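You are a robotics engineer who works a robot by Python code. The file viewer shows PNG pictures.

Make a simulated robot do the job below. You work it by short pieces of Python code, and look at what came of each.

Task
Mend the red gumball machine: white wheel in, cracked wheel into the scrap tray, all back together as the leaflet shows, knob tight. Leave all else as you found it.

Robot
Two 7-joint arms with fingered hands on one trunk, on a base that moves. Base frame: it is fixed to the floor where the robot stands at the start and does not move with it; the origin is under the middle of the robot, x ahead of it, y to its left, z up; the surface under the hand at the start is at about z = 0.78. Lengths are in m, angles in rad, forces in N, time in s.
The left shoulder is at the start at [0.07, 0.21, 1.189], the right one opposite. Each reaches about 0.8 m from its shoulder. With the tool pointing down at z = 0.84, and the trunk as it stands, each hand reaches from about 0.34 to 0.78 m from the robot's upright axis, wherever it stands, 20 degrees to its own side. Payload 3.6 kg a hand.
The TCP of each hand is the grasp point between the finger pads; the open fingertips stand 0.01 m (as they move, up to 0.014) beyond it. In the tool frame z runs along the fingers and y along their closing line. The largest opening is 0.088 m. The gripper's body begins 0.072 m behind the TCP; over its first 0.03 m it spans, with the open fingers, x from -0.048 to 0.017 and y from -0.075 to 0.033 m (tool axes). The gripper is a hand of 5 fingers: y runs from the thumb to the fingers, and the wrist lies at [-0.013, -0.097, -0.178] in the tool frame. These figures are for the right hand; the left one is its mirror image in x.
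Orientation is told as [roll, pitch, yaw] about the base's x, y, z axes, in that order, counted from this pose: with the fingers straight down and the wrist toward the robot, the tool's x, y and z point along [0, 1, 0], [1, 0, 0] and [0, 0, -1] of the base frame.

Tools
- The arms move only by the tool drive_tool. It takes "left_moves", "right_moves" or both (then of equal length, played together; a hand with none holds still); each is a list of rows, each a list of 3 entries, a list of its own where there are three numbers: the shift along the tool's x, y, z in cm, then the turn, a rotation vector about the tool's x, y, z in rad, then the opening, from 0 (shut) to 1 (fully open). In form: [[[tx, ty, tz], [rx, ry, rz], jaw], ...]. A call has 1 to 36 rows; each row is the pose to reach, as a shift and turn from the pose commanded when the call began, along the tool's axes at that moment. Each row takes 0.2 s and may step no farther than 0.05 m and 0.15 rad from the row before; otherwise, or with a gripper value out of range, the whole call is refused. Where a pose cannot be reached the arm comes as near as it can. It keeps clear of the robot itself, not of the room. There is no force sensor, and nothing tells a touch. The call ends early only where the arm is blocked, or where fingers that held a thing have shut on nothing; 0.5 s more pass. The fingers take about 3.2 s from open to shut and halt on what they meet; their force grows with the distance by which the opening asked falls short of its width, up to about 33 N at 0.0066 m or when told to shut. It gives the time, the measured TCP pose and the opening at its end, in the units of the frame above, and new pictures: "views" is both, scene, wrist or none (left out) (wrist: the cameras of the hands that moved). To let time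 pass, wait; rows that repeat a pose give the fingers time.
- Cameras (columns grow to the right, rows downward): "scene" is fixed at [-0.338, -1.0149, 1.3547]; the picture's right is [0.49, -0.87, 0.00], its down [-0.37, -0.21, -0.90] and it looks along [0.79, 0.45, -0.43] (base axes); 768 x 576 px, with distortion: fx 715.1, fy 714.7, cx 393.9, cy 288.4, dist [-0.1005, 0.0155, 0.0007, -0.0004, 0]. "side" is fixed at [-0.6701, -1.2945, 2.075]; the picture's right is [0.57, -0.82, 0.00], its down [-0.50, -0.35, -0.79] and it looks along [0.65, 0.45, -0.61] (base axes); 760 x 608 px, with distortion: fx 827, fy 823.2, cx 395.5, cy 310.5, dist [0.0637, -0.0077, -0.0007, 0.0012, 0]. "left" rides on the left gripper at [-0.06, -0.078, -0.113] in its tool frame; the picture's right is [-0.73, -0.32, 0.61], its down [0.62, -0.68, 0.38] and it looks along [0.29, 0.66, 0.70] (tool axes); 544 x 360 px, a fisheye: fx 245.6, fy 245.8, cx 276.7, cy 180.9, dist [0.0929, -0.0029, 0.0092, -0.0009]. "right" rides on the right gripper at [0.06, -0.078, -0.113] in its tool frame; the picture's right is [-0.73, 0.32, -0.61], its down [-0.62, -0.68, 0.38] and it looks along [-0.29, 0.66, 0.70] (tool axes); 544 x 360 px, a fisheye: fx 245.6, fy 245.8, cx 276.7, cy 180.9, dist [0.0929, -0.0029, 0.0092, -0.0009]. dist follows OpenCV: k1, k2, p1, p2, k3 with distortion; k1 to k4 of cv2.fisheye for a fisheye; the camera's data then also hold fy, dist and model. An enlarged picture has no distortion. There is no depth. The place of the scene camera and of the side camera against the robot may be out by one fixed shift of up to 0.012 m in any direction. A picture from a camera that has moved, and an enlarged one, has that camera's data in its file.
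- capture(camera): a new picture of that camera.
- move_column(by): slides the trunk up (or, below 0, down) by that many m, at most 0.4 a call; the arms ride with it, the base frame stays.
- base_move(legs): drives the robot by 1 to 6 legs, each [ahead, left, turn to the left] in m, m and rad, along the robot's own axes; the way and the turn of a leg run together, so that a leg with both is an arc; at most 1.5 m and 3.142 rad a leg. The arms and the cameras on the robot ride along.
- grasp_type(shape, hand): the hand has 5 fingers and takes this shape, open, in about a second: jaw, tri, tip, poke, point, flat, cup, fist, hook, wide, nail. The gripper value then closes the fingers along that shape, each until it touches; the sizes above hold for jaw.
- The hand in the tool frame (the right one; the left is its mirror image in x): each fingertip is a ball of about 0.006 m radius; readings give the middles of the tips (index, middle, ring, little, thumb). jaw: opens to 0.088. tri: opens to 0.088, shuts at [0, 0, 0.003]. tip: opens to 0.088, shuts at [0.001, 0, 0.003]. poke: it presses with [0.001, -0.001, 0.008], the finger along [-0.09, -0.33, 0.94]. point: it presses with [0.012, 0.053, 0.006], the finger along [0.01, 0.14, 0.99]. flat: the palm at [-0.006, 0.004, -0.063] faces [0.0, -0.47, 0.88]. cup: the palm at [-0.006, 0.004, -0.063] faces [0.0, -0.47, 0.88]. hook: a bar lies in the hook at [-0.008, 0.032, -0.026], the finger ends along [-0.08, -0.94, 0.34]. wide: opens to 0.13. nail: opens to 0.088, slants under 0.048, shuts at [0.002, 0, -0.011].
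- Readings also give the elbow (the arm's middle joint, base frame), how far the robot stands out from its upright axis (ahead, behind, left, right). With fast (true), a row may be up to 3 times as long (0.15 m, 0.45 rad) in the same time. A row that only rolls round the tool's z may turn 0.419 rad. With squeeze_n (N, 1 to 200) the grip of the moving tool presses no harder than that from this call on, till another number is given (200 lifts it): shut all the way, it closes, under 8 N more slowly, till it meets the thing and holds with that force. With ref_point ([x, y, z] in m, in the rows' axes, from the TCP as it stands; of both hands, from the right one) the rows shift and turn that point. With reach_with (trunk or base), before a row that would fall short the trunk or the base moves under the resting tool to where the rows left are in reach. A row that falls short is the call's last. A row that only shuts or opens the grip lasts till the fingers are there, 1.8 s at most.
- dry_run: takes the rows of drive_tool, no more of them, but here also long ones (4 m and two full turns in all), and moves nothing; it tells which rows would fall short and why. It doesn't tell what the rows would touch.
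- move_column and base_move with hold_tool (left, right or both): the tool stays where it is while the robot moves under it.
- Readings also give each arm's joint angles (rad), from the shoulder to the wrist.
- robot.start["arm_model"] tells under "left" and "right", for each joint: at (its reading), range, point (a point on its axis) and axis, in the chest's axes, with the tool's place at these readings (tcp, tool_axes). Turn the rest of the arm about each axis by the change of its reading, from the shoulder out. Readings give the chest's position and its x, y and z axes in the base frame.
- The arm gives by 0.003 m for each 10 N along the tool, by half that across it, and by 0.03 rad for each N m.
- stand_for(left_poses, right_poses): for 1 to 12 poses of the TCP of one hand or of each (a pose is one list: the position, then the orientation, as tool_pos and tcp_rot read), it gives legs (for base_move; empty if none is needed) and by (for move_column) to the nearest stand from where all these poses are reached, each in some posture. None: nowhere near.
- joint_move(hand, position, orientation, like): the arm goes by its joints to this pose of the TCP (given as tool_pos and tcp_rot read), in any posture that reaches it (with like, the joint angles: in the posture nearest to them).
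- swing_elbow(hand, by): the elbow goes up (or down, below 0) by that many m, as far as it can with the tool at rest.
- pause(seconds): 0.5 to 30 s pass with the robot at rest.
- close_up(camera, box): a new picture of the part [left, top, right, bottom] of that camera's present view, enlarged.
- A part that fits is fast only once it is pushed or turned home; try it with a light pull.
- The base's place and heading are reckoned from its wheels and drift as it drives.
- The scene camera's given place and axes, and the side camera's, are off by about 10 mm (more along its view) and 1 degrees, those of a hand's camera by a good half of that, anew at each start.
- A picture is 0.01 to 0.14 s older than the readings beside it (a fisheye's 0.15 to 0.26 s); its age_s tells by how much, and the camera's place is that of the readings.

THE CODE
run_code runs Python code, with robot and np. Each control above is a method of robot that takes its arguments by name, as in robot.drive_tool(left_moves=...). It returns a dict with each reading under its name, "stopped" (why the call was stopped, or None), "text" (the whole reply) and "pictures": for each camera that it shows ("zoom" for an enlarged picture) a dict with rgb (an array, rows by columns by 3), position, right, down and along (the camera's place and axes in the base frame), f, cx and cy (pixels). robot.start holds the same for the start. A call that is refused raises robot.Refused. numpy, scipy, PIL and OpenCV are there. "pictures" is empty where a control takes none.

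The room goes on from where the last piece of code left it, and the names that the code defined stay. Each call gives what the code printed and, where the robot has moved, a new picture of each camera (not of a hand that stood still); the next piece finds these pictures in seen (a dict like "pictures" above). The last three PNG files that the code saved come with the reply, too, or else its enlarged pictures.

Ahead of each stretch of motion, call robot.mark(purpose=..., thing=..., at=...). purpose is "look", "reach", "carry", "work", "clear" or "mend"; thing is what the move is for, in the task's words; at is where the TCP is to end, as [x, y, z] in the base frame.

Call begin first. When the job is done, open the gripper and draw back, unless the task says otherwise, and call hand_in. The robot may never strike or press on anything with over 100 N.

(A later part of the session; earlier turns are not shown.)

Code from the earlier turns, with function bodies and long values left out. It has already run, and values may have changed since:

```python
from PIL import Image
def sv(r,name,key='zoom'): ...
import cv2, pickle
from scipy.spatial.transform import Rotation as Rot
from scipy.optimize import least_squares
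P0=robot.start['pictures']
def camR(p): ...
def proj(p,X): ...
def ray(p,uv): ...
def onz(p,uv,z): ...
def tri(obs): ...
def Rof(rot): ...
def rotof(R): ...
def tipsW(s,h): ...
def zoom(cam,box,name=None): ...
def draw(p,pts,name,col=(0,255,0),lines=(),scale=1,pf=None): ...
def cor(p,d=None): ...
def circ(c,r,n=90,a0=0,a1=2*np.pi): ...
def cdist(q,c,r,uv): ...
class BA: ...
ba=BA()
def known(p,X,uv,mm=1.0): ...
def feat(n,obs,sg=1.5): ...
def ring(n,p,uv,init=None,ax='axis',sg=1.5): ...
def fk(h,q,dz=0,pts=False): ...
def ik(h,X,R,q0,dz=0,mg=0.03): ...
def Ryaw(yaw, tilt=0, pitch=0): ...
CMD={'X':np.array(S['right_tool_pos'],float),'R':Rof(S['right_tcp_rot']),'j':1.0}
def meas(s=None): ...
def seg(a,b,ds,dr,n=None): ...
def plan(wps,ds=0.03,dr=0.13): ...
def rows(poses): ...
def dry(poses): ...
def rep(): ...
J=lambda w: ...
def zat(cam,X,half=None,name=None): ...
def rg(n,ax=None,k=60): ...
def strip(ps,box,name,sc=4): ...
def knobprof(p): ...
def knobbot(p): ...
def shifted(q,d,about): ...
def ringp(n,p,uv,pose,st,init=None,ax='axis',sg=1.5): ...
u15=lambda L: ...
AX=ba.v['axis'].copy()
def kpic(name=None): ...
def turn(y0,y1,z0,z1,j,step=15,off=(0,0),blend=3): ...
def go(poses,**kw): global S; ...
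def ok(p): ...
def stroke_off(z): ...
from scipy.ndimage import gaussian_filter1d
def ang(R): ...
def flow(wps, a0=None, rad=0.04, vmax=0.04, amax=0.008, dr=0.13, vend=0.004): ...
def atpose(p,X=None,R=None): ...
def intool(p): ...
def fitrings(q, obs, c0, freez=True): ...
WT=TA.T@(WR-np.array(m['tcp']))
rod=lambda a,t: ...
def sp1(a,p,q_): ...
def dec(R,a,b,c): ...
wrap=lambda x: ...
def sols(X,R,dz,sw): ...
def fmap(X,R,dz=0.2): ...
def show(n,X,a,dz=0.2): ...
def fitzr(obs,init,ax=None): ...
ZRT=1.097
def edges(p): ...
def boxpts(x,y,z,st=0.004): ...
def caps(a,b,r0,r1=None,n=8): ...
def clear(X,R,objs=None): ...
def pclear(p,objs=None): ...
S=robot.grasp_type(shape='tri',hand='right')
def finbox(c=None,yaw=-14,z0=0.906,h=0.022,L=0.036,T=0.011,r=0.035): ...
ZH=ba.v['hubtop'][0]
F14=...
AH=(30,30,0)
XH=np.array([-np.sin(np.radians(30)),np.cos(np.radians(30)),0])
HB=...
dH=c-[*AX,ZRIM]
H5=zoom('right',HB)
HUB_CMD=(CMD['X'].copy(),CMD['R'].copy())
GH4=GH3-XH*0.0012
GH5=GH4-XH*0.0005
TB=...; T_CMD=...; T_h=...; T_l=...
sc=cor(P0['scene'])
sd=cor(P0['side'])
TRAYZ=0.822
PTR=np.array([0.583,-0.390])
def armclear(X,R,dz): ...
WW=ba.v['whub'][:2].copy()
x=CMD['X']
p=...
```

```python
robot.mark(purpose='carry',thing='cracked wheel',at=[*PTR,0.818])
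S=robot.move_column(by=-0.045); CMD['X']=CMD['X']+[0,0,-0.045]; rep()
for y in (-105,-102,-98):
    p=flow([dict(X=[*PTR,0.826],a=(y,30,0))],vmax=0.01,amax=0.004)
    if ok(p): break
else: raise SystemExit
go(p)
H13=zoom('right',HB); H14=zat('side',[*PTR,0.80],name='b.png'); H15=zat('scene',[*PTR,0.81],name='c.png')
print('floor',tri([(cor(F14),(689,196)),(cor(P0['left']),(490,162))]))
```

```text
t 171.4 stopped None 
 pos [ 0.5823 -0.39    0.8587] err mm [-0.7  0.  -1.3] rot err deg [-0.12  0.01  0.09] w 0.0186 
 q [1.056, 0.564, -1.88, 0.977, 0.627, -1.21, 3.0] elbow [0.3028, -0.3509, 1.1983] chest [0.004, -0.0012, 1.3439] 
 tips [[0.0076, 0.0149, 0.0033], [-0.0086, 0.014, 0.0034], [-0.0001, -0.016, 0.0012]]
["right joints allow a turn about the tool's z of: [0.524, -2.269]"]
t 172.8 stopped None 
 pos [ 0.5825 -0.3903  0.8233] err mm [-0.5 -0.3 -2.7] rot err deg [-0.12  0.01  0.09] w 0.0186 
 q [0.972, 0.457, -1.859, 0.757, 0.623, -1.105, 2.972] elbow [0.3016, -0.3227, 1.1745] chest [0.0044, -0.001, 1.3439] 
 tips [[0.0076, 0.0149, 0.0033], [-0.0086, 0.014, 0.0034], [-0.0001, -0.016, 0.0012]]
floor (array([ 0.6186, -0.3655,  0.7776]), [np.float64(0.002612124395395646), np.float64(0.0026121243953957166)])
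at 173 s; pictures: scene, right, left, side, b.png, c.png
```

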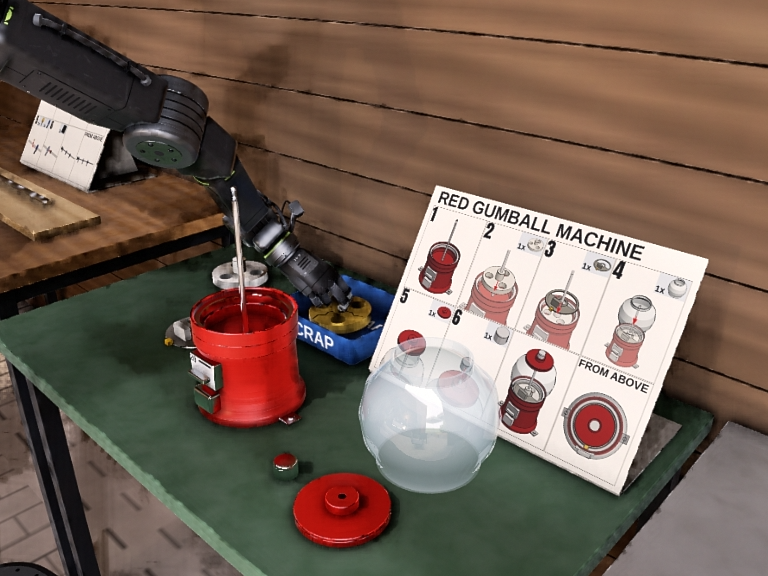

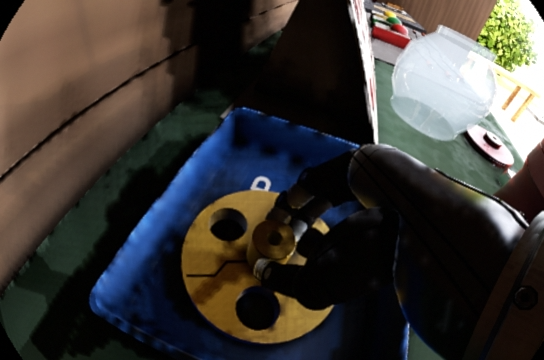

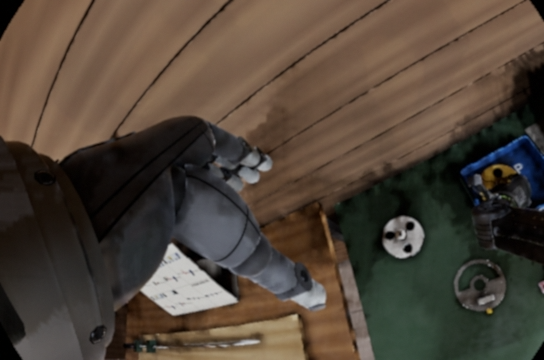

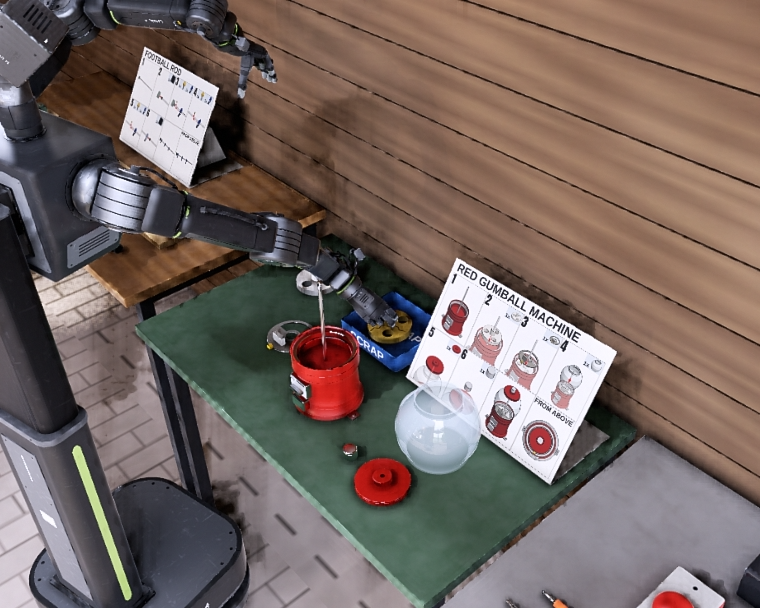

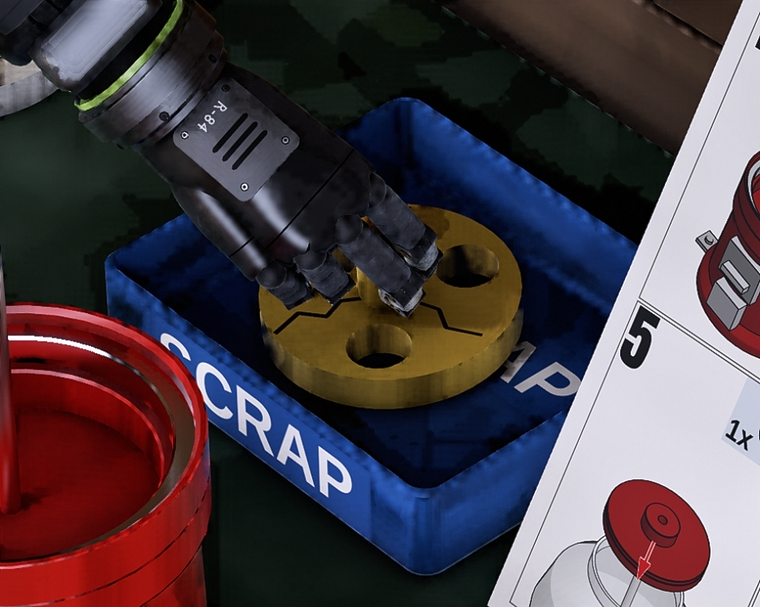

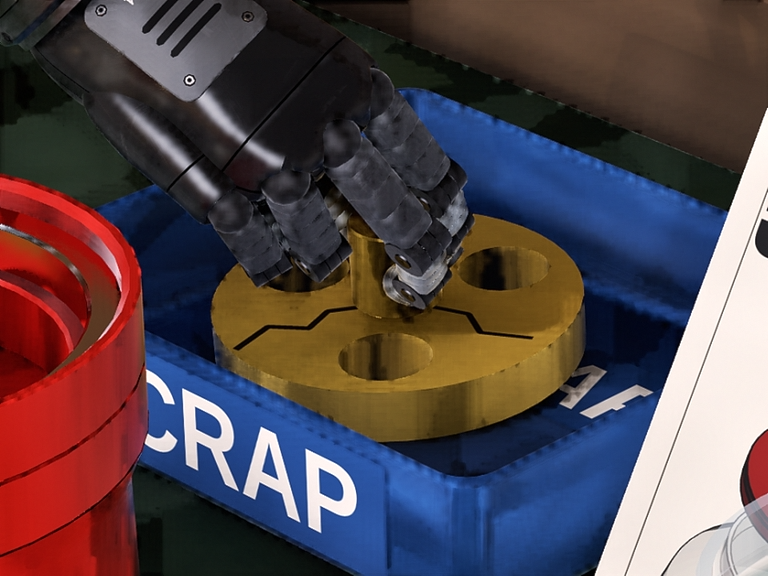

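```python
p=flow([dict(X=[*PTR,0.8195])],vmax=0.003,vend=0.002)
assert ok(p); go(p)
H16=zoom('right',HB); strip([H13,H16],[0,0,544,544],'a.png',1.4)
robot.mark(purpose='clear',thing='cracked wheel',at=[*PTR,0.88])
go(plan([dict(j=0.52,n=1)]))
AW=(-28,30,0); XW=np.array([-np.sin(np.radians(-28)),np.cos(np.radians(-28)),0])
GW=np.array([*WW,0.8125])-XW*0.0014
p=flow([dict(X=[*PTR,0.90],r=0.035),dict(X=[0.63,-0.22,0.90],a=(-60,30,0),r=0.05),dict(X=GW+[0,0,0.07],a=AW,r=0.025),dict(X=GW+[0,0,0.032],v=0.012)],vmax=0.035)
print(len(p),pclear(p),[min(armclear(X,R,0.155).values()) for X,R,j in p[::3]])
if ok(p+[(GW,Ryaw(*AW),0.5)]):
    robot.mark(purpose='reach',thing='white wheel',at=GW.tolist())
    go(p)
    W1=zoom('right',HB); draw(atpose(W1),[],'b.png',lines=[circ([*WW,0.820],0.013,24),circ([*WW,0.795],0.054,60)],scale=1.5)
    W2=zat('side',[*WW,0.82],name='c.png')
```

```text
["right joints allow a turn about the tool's z of: [0.524, -2.269]"]
t 173.8 stopped None 
 pos [ 0.5822 -0.3908  0.8204] err mm [-0.8 -0.8  0.9] rot err deg [-0.12  0.01  0.09] w 0.0187 
 q [0.96, 0.44, -1.855, 0.717, 0.623, -1.087, 2.965] elbow [0.3013, -0.3157, 1.1698] chest [0.0035, 0.0002, 1.344] 
 tips [[0.0076, 0.0149, 0.0033], [-0.0086, 0.014, 0.0034], [-0.0001, -0.016, 0.0012]]
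["right joints allow a turn about the tool's z of: [0.524, -2.269]"]
t 176.2 stopped None 
 pos [ 0.5826 -0.3903  0.8187] err mm [-0.4 -0.3 -0.8] rot err deg [-0.12  0.01  0.09] w 0.0456 
 q [0.956, 0.436, -1.855, 0.71, 0.623, -1.082, 2.965] elbow [0.3018, -0.3173, 1.1713] chest [0.0042, -0.0024, 1.3433] 
 tips [[0.0085, 0.0279, 0.0026], [-0.0082, 0.0284, 0.0031], [0.0002, -0.0295, 0.003]]
19 {'rod': (0.147, 'palm', 0), 'base': (0.073, 'palm', 0), 'globe': (0.2332, 'palm', 0)} [41, 20, 30, 42, 53, 65, 83]
["right joints allow a turn about the tool's z of: [0.873, -0.349]"]
t 180.5 stopped None 
 pos [ 0.6457 -0.1191  0.8429] err mm [ 0.4 -0.5 -1.6] rot err deg [-0.21  0.05 -0.02] w 0.0456 
 q [1.068, 0.309, -1.988, 0.885, 0.215, -0.449, 2.477] elbow [0.3267, -0.2764, 1.1889] chest [0.0042, -0.001, 1.3435] 
 tips [[0.0085, 0.0279, 0.0026], [-0.0082, 0.0284, 0.0031], [0.0002, -0.0295, 0.003]]
at 180 s; pictures: scene, right, side, a.png, b.png, c.png
```

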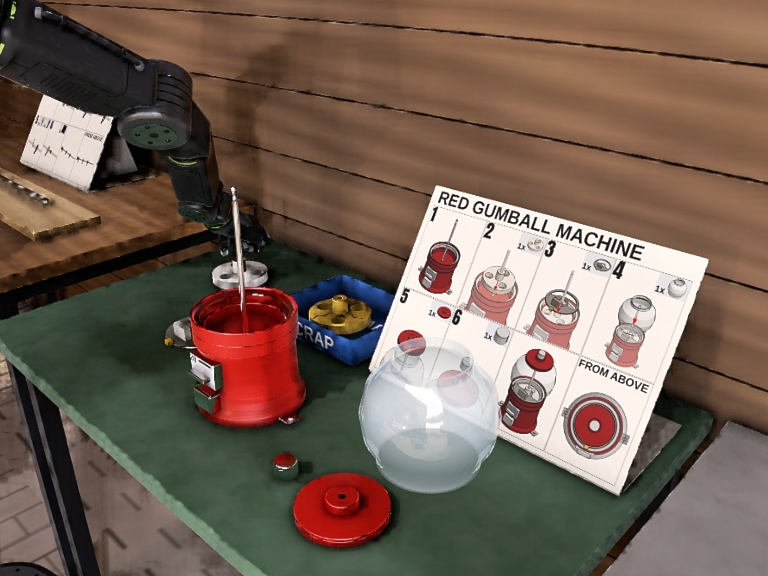

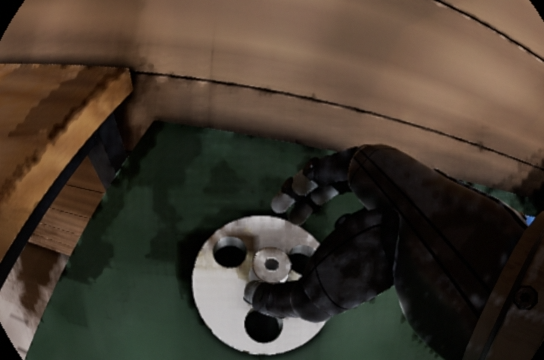

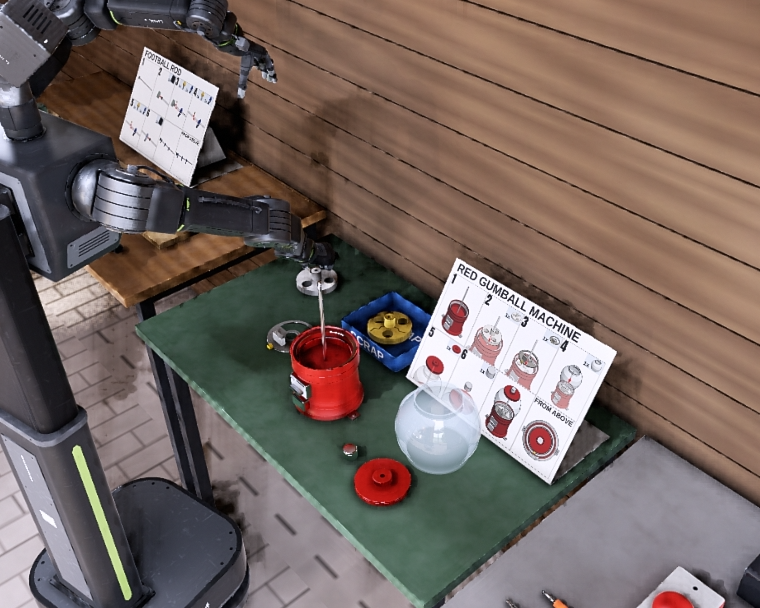

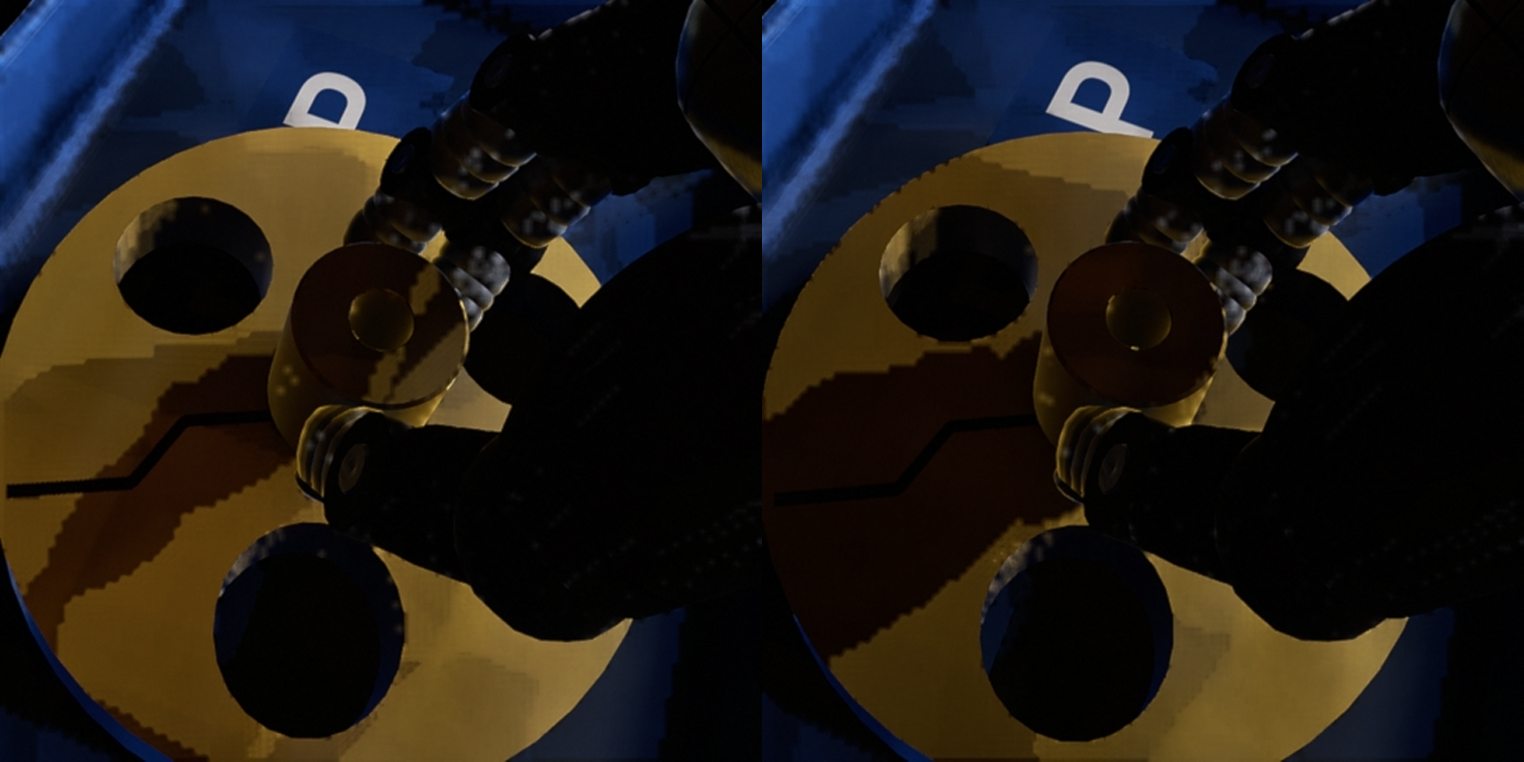

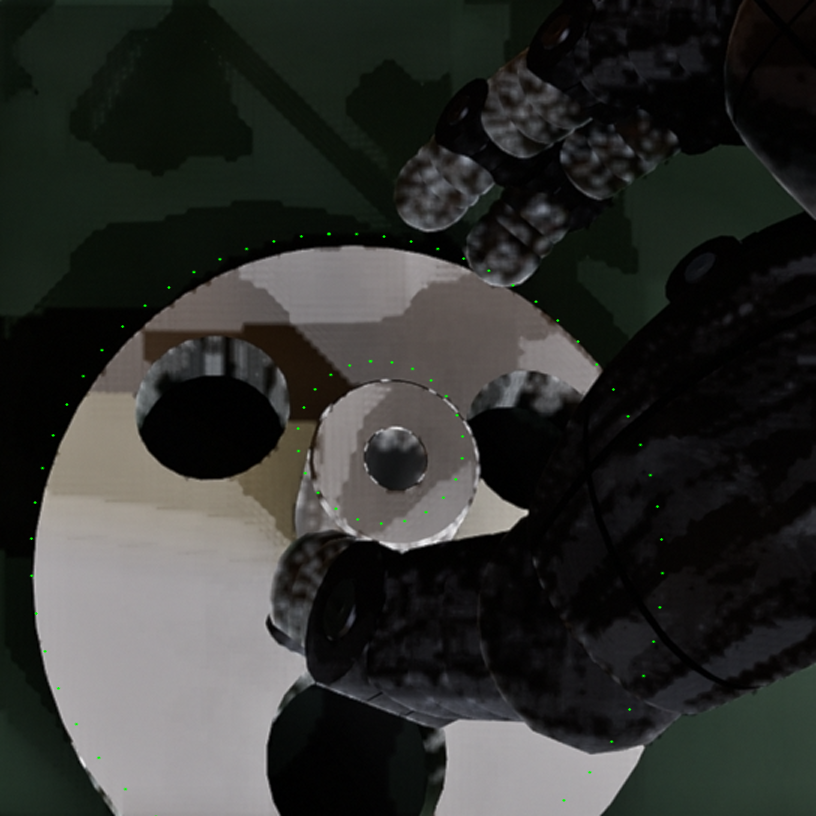

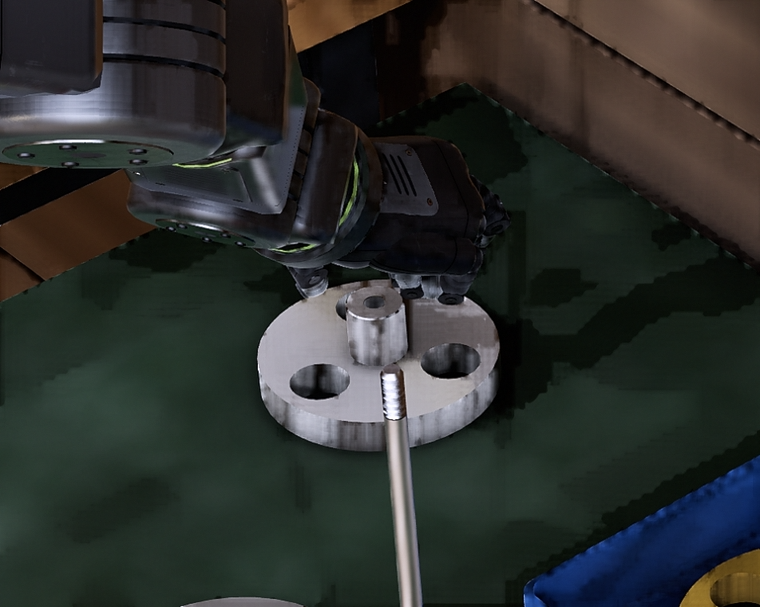

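```python
from scipy.ndimage import map_coordinates, gaussian_filter
from matplotlib.path import Path as _P
```

```text
Traceback (most recent call last):
  File "code67", line 3, in <module>
    from matplotlib.path import Path as _P
ModuleNotFoundError: No module named 'matplotlib'
at 180 s; pictures: none, as the robot has not moved
```

```python
from scipy.ndimage import map_coordinates, gaussian_filter
def edgefind(p,U,T,k,mask=None,thr=2.0):
    im=gaussian_filter(np.asarray(p['rgb']).astype(float),(0.8,0.8,0)); H,W_=im.shape[:2]
    N=np.stack([T[:,1],-T[:,0]],1); s_=np.arange(-k,k+0.01,0.25)
    prof=0
    for t in(-2,-1,0,1,2):
        Q=U[:,None]+N[:,None]*s_[None,:,None]+T[:,None]*t
        prof=prof+np.stack([map_coordinates(im[...,c],[Q[...,1],Q[...,0]],order=1,mode='nearest') for c in range(3)],-1)/5
    g=np.linalg.norm(np.gradient(gaussian_filter1d(prof,2,axis=1),axis=1),axis=2)*4; i=g.argmax(1)
    good=(g.max(1)>thr)&(i>1)&(i<len(s_)-2)&(U[:,0]>3)&(U[:,0]<W_-4)&(U[:,1]>3)&(U[:,1]<H-4)
    if mask is not None:
        for poly in mask: good&=np.array([cv2.pointPolygonTest(np.array(poly,np.float32),(float(u[0]),float(u[1])),False)<0 for u in U])
    return U+N*s_[i][:,None],N,good
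def ringpts(r,z,c=(0,0),a0=0,a1=360,st=0.002):
    a=np.radians(np.linspace(a0,a1,max(8,int(r*np.radians(a1-a0)/st)),endpoint=False))
    return np.stack([c[0]+r*np.cos(a),c[1]+r*np.sin(a),np.full(len(a),z)],1),np.stack([-np.sin(a),np.cos(a),0*a],1)
def cat(*L): return np.concatenate([l[0] for l in L]),np.concatenate([l[1] for l in L])
def fitpose(views,X,R,ks=(10,5,3),sig=(.02,.02,.02,.2,.2,.2),name=None):
    # views: (camera, (points,tangents), mask, weight)
    X=np.array(X,float); v=np.zeros(6); sig=np.array(sig)
    tf=lambda v,P:X+v[:3]+P@(Rot.from_rotvec(v[3:]).as_matrix()@R).T
    for k in ks:
        D=[]
        for q,(P,Tn),mask,w in views:
            U=proj(q,tf(v,P)); T=proj(q,tf(v,P+Tn*1e-4))-U; T/=np.linalg.norm(T,axis=1)[:,None]
            E,N,g=edgefind(q,U,T,k,mask); D.append((q,P[g],E[g],N[g],w))
        F=lambda v:np.concatenate([w*((proj(q,tf(v,P))-E)*N).sum(1) for q,P,E,N,w in D]+[v/sig])
        r=least_squares(F,v,loss='cauchy',f_scale=max(k/5,0.7),x_scale=[.001]*3+[.02]*3); v=r.x
    if name:
        ims=[]
        for q,P,E,N,w in D:
            im=cv2.resize(np.asarray(q['rgb']).astype('uint8'),None,fx=1.25,fy=1.25,interpolation=cv2.INTER_CUBIC); U=proj(q,tf(v,P))
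            for u,e in zip(U,np.abs(((U-E)*N).sum(1))): cv2.circle(im,tuple(np.round(((u+.5)*1.25-.5)*16).astype(int).tolist()),14,(0,255,0) if e<1.2 else (255,0,255),-1,cv2.LINE_AA,4)
            ims.append(im)
        h=max(i.shape[0] for i in ims); Image.fromarray(np.concatenate([np.pad(i,((0,h-i.shape[0]),(0,0),(0,0))) for i in ims],1)).save(name)
    return X+v[:3],Rot.from_rotvec(v[3:]).as_matrix()@R,round(float(np.median(np.abs(r.fun))),2)
Rz=lambda d:Rot.from_euler('z',d,degrees=True).as_matrix()
hole=lambda a:ringpts(0.0125,-0.025,(0.0335*np.cos(np.radians(a)),0.0335*np.sin(np.radians(a))))
WM=cat(ringpts(0.013,0),ringpts(0.054,-0.025,a0=-100,a1=110,st=0.003),hole(77),hole(197),hole(317))   # wheel frame: x along the hand's closing line
WM2=cat(WM,ringpts(0.005,0,st=0.0015))
HANDM=[[(195,280),(370,295),(350,280),(420,190),(544,130),(544,470),(330,470),(195,390)],[(235,175),(262,90),(350,0),(544,0),(544,140),(420,190),(345,235),(335,190),(300,165)]]
RODM=[[(245,250),(330,0),(390,0),(300,255)]]
Xo,Ro,e=fitpose([(atpose(H5,*HUB_CMD),WM,HANDM+RODM,1)],np.array([*AX,ZH])+dH+XH*0.001,Rz(30),name='a.png')
OFFW=Rz(-30)@(Xo-HUB_CMD[0]); print('old',OFFW,np.degrees(Rot.from_matrix(Rz(-30)@Ro).as_rotvec()),e)
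HANDO=[[(170,350),(350,345),(400,235),(544,130),(544,510),(330,490),(170,450)],[(255,150),(262,90),(350,0),(544,0),(544,140),(420,200),(320,195)]]
Xw,Rw,e=fitpose([(atpose(W1),WM2,HANDO,1)],[WW[0]-0.003,WW[1],0.821],Rz(-28),ks=(14,8,4,3),name='b.png')
print('white',Xw,np.degrees(Rot.from_matrix(Rz(28)@Rw).as_rotvec()),e,'-> grip',Xw-Rz(-28)@OFFW,GW)
```

```text
old [-0.002   0.0019  0.0105] [-0.6164  0.9818 -3.333 ] 1.07
white [ 0.6413 -0.1185  0.8231] [0.139  0.4837 1.2309] 0.53 -> grip [ 0.6422 -0.1211  0.8125] [ 0.6453 -0.1186  0.8125]
at 180 s; pictures: a.png, b.png
```

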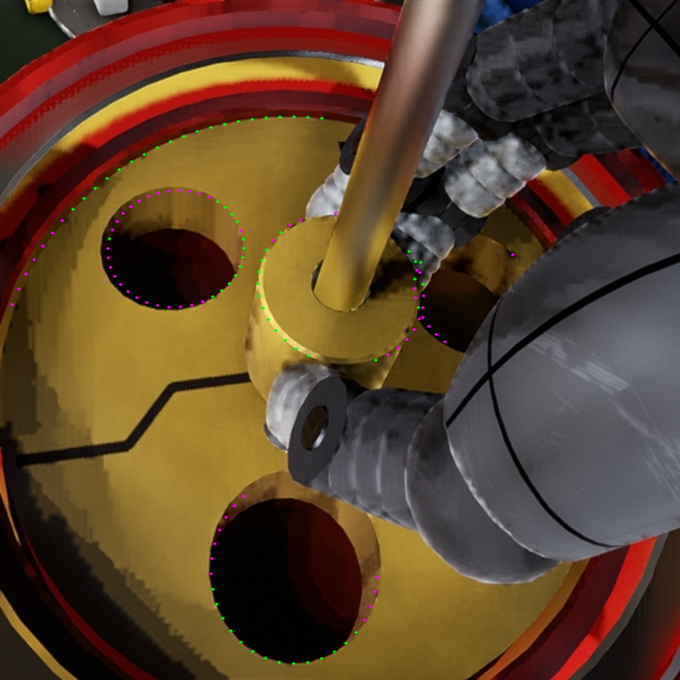

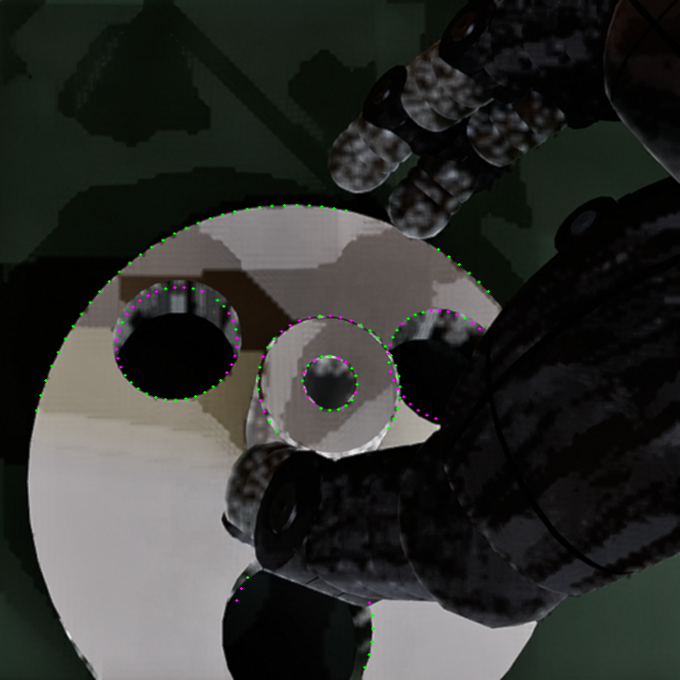

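```python
hole=lambda a:ringpts(0.013,-0.025,(0.034*np.cos(np.radians(a)),0.034*np.sin(np.radians(a))))
WM=cat(ringpts(0.013,0),ringpts(0.054,-0.025,a0=-100,a1=120,st=0.003),hole(77),hole(197),hole(317)); WM2=cat(WM,ringpts(0.005,0,st=0.0015))
Xo,Ro,e=fitpose([(atpose(H5,*HUB_CMD),WM,HANDM+RODM,1)],Xo,Ro,name='a.png')
OFFW=Rz(-30)@(Xo-HUB_CMD[0]); print('old',OFFW,np.degrees(Rot.from_matrix(Rz(-30)@Ro).as_rotvec()),e)
Xw,Rw,e=fitpose([(atpose(W1),WM2,HANDO,1)],Xw,Rw,ks=(6,4,3))
print('white',Xw,np.degrees(Rot.from_matrix(Rz(28)@Rw).as_rotvec()),e)
GW2=Xw-Rz(-28)@np.array([-0.0012,0.0016,0.009]); print(GW2)
robot.mark(purpose='reach',thing='white wheel',at=GW2.tolist())
p=flow([dict(X=GW2+[0,0,0.016],r=0.008),dict(X=GW2,j=0.42)],vmax=0.008,vend=0.003)
if ok(p):
    go(p)
    W3=zoom('right',HB)
    X3,R3,e=fitpose([(atpose(W3),WM2,HANDM,1)],Xw,Rw,ks=(12,6,3),name='b.png'); print(Rz(28)@(X3-CMD['X']),np.degrees(Rot.from_matrix(Rz(28)@R3).as_rotvec()),e)
```

```text
old [-0.0009  0.0021  0.008 ] [ 0.0624  0.5316 -2.6598] 0.58
white [ 0.6413 -0.1185  0.8229] [0.2304 0.3829 0.2849] 0.56
[ 0.6416 -0.1205  0.8139]
["right joints allow a turn about the tool's z of: [0.698, -0.175]"]
t 182.0 stopped None 
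 pos [ 0.6418 -0.1214  0.8132] err mm [ 0.2 -0.9 -0.7] rot err deg [-0.21  0.05 -0.02] w 0.0375 
 q [0.974, 0.236, -1.941, 0.7, 0.136, -0.363, 2.501] elbow [0.3151, -0.2547, 1.1621] chest [0.004, -0.0011, 1.3435] 
 tips [[0.007, 0.0239, 0.0028], [-0.007, 0.0247, 0.0028], [-0.0003, -0.0236, 0.0023]]
[-0.0008  0.0014  0.0114] [-0.15    0.4094 -0.5962] 0.56
at 182 s; pictures: scene, right, side, a.png, b.png
```

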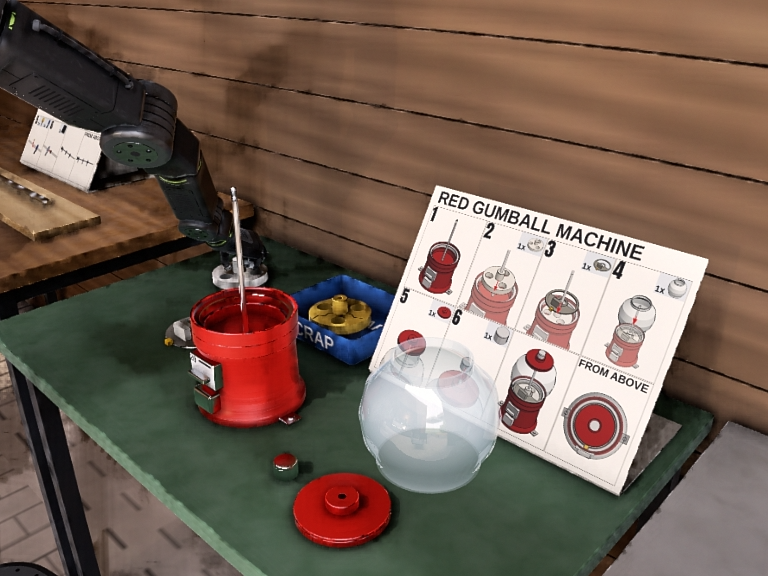

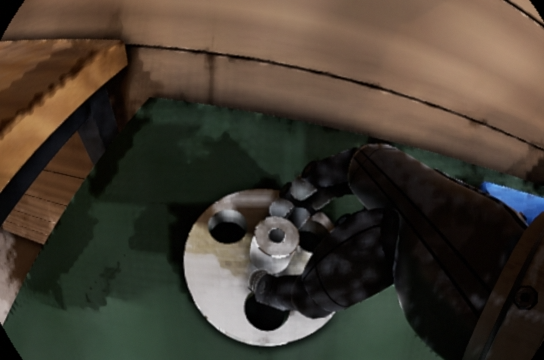

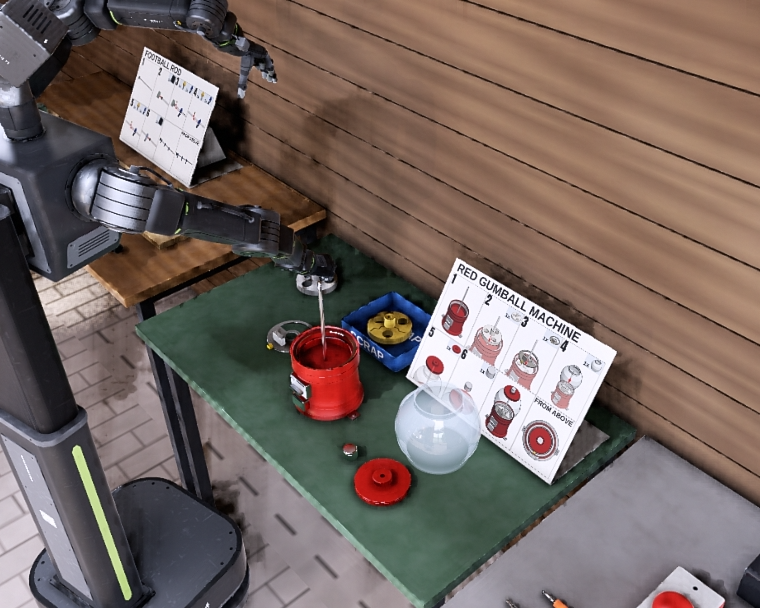

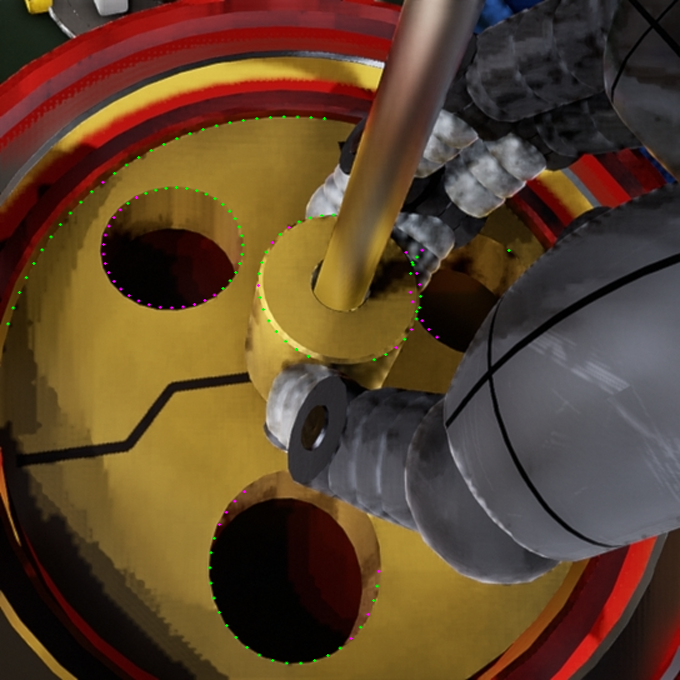

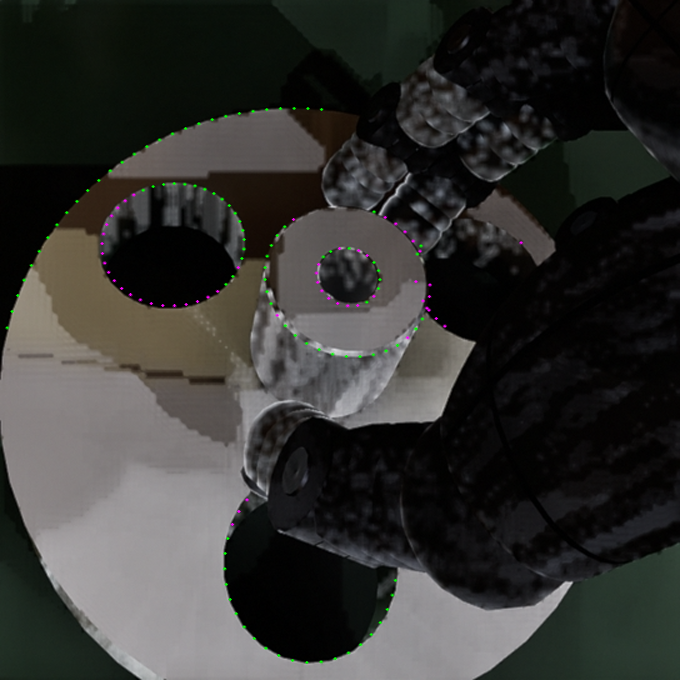

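```python
go(plan([dict(X=GW2+[0,0,0.0015],j=0.36,n=1),dict(j=0,n=1)]),squeeze_n=14)
W4=zoom('right',HB)
X4,R4,e=fitpose([(atpose(W4),WM2,HANDM,1)],X3,R3,ks=(12,6,3),name='a.png'); OFFW2=Rz(28)@(X4-CMD['X']); print(OFFW2,np.degrees(Rot.from_matrix(Rz(28)@R4).as_rotvec()),e)
# where the old wheel's bore stood (aim frame) when still on the tip
Xt,Rt,e=fitpose([(atpose(T_h,*T_CMD),WM2,HANDM,1)],T_CMD[0]+Rz(30)@OFFW,Ro,ks=(12,6,3),name='b.png')
TIPC=Xt+Rt@np.array([0,0,-0.036]); print('old at tip',Rz(-30)@(Xt-T_CMD[0]),np.degrees(Rot.from_matrix(Rz(-30)@Rt).as_rotvec()),e,TIPC)
tgt=np.r_[TIPC[:2],ZRT+0.002+0.040+0.012]-Rz(30)@OFFW2; print(tgt)
x=CMD['X']
p=flow([dict(X=x+[0,0,0.06],r=0.03),dict(X=[0.59,-0.24,1.05],a=(-15,30,0),r=0.08),dict(X=[0.48,-0.37,1.175],a=(10,30,0),r=0.06),dict(X=tgt+[0,0,0.035],a=AH,r=0.017),dict(X=tgt,v=0.008)],vmax=0.028,amax=0.006,vend=0.003)
print(len(p),pclear(p),[min(v for k,v in armclear(X,R,0.155).items() if k>=60) for X,R,j in p[::3]],ok(p[:36]))
print(min(np.linalg.norm(X+R@WT-np.array(S['left_tool_pos'])) for X,R,j in p))
```

```text
["right joints allow a turn about the tool's z of: [0.698, -0.175]"]
t 184.0 stopped None 
 pos [ 0.6431 -0.1208  0.8133] err mm [ 1.5 -0.3 -2.1] rot err deg [-0.39  0.08 -0.08] w 0.0187 
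 q [0.977, 0.239, -1.941, 0.707, 0.14, -0.368, 2.496] elbow [0.3165, -0.2574, 1.1671] chest [0.0041, -0.0012, 1.3435] 
 tips [[0.0086, 0.0151, 0.0034], [-0.0076, 0.0156, 0.0029], [0.0001, -0.0154, 0.0021]]
[-0.0009  0.0009  0.01  ] [-0.0691  0.4799 -1.2588] 0.76
old at tip [-0.0011  0.0036  0.0073] [-2.8906  0.3299 -5.0506] 0.69 [ 0.3292 -0.4078  1.0977]
[ 0.3305 -0.4081  1.141 ]
30 {'rod': (0.0395, 'tips', 29), 'base': (0.1736, 'wrist', 0), 'globe': (0.2521, 'palm', 29)} [94, 58, 31, 22, 44, 86, 138, 173, 207, 194] True
0.28020607980317175
at 184 s; pictures: scene, right, side, a.png, b.png
```

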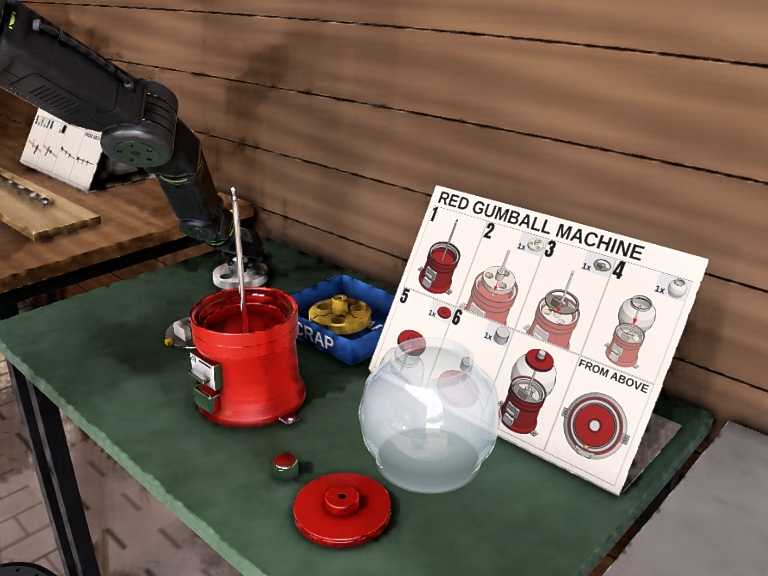

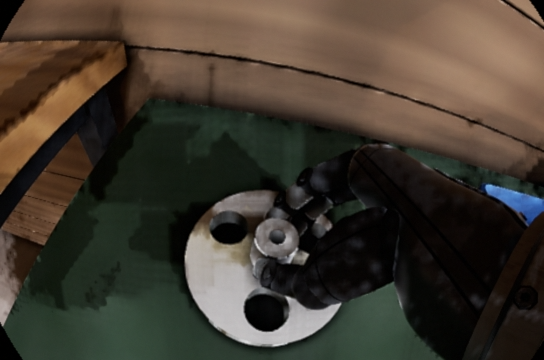

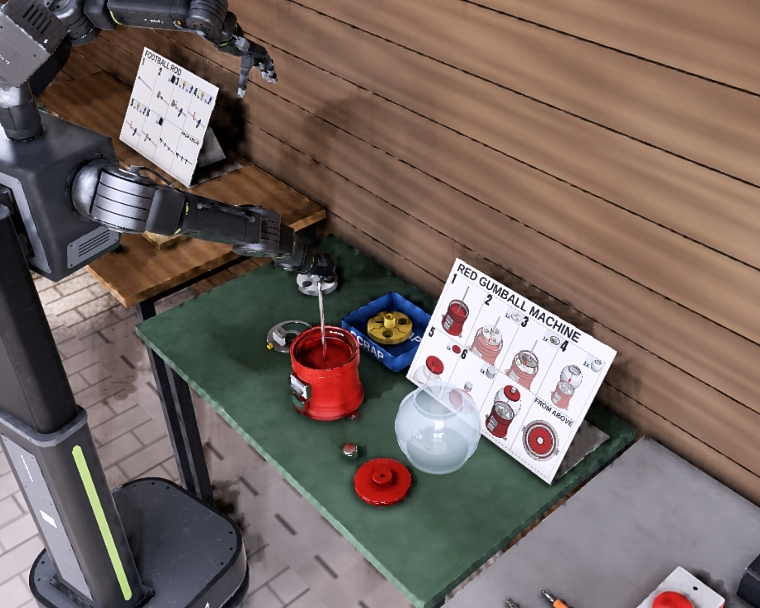

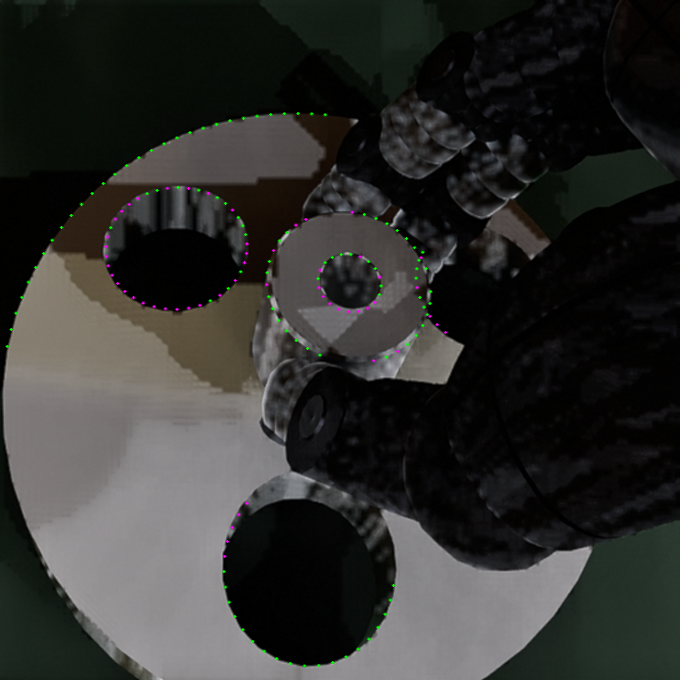

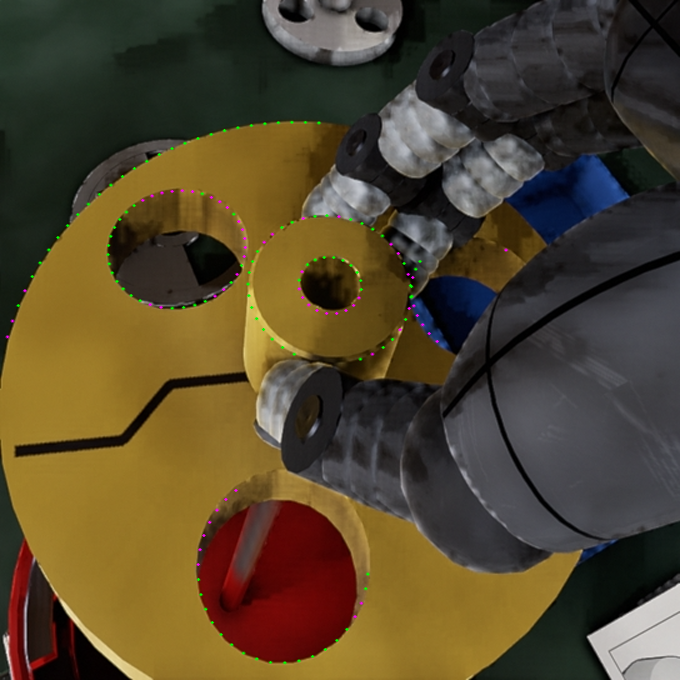

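```python
p=flow([dict(X=x+[0,0,0.06],r=0.03),dict(X=[0.625,-0.16,1.04],a=(-25,30,0),r=0.08),dict(X=[0.48,-0.36,1.175],a=(5,30,0),r=0.07),dict(X=tgt+[0,0,0.035],a=AH,r=0.017),dict(X=tgt,v=0.008)],vmax=0.028,amax=0.006,vend=0.003)
print(len(p),[min(v for k,v in armclear(X,R,0.155).items() if k>=60) for X,R,j in p[::3]],min(np.linalg.norm(X+R@WT-np.array(S['left_tool_pos'])) for X,R,j in p))
if ok(p+[(tgt-[0,0,0.11],Ryaw(*AH),0),(tgt-[0,0,0.22],Ryaw(*AH),0)]):
    robot.mark(purpose='carry',thing='white wheel',at=[tgt[0],tgt[1],0.92])
    go(p)
    W5=zoom('right',HB); W6=zoom('right',TB); strip([T_l,W6],[0,0,544,544],'a.png',1.4)
    W7=zat('scene',[*AX,1.09],name='b.png'); W8=zat('side',[*AX,1.09],name='c.png')
    X5,R5,e=fitpose([(atpose(W5),WM2,HANDM,1)],CMD['X']+Rz(30)@OFFW2,Rz(29),ks=(12,6,3)); print(Rz(-30)@(X5-CMD['X']),np.degrees(Rot.from_matrix(Rz(-30)@R5).as_rotvec()),e)
```

```text
30 [94, 60, 41, 38, 54, 87, 133, 171, 206, 194] 0.22689350899912966
["right joints allow a turn about the tool's z of: [1.396, -0.524]"]
t 190.5 stopped None 
 pos [ 0.3287 -0.4064  1.1392] err mm [-1.8  1.7 -1.8] rot err deg [-0.36 -0.01 -0.09] w 0.0184 
 q [1.904, 1.911, -1.965, 1.887, 2.194, -1.21, -0.506] elbow [0.0018, -0.5079, 1.3057] chest [0.002, -0.0032, 1.3407] 
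 tips [[0.0071, 0.0151, 0.0031], [-0.0076, 0.0156, 0.0029], [-0.0012, -0.016, 0.0017]]
[-0.0009 -0.0006  0.0095] [3.0806 0.06   1.8149] 0.58
at 191 s; pictures: scene, right, side, a.png, b.png, c.png
```

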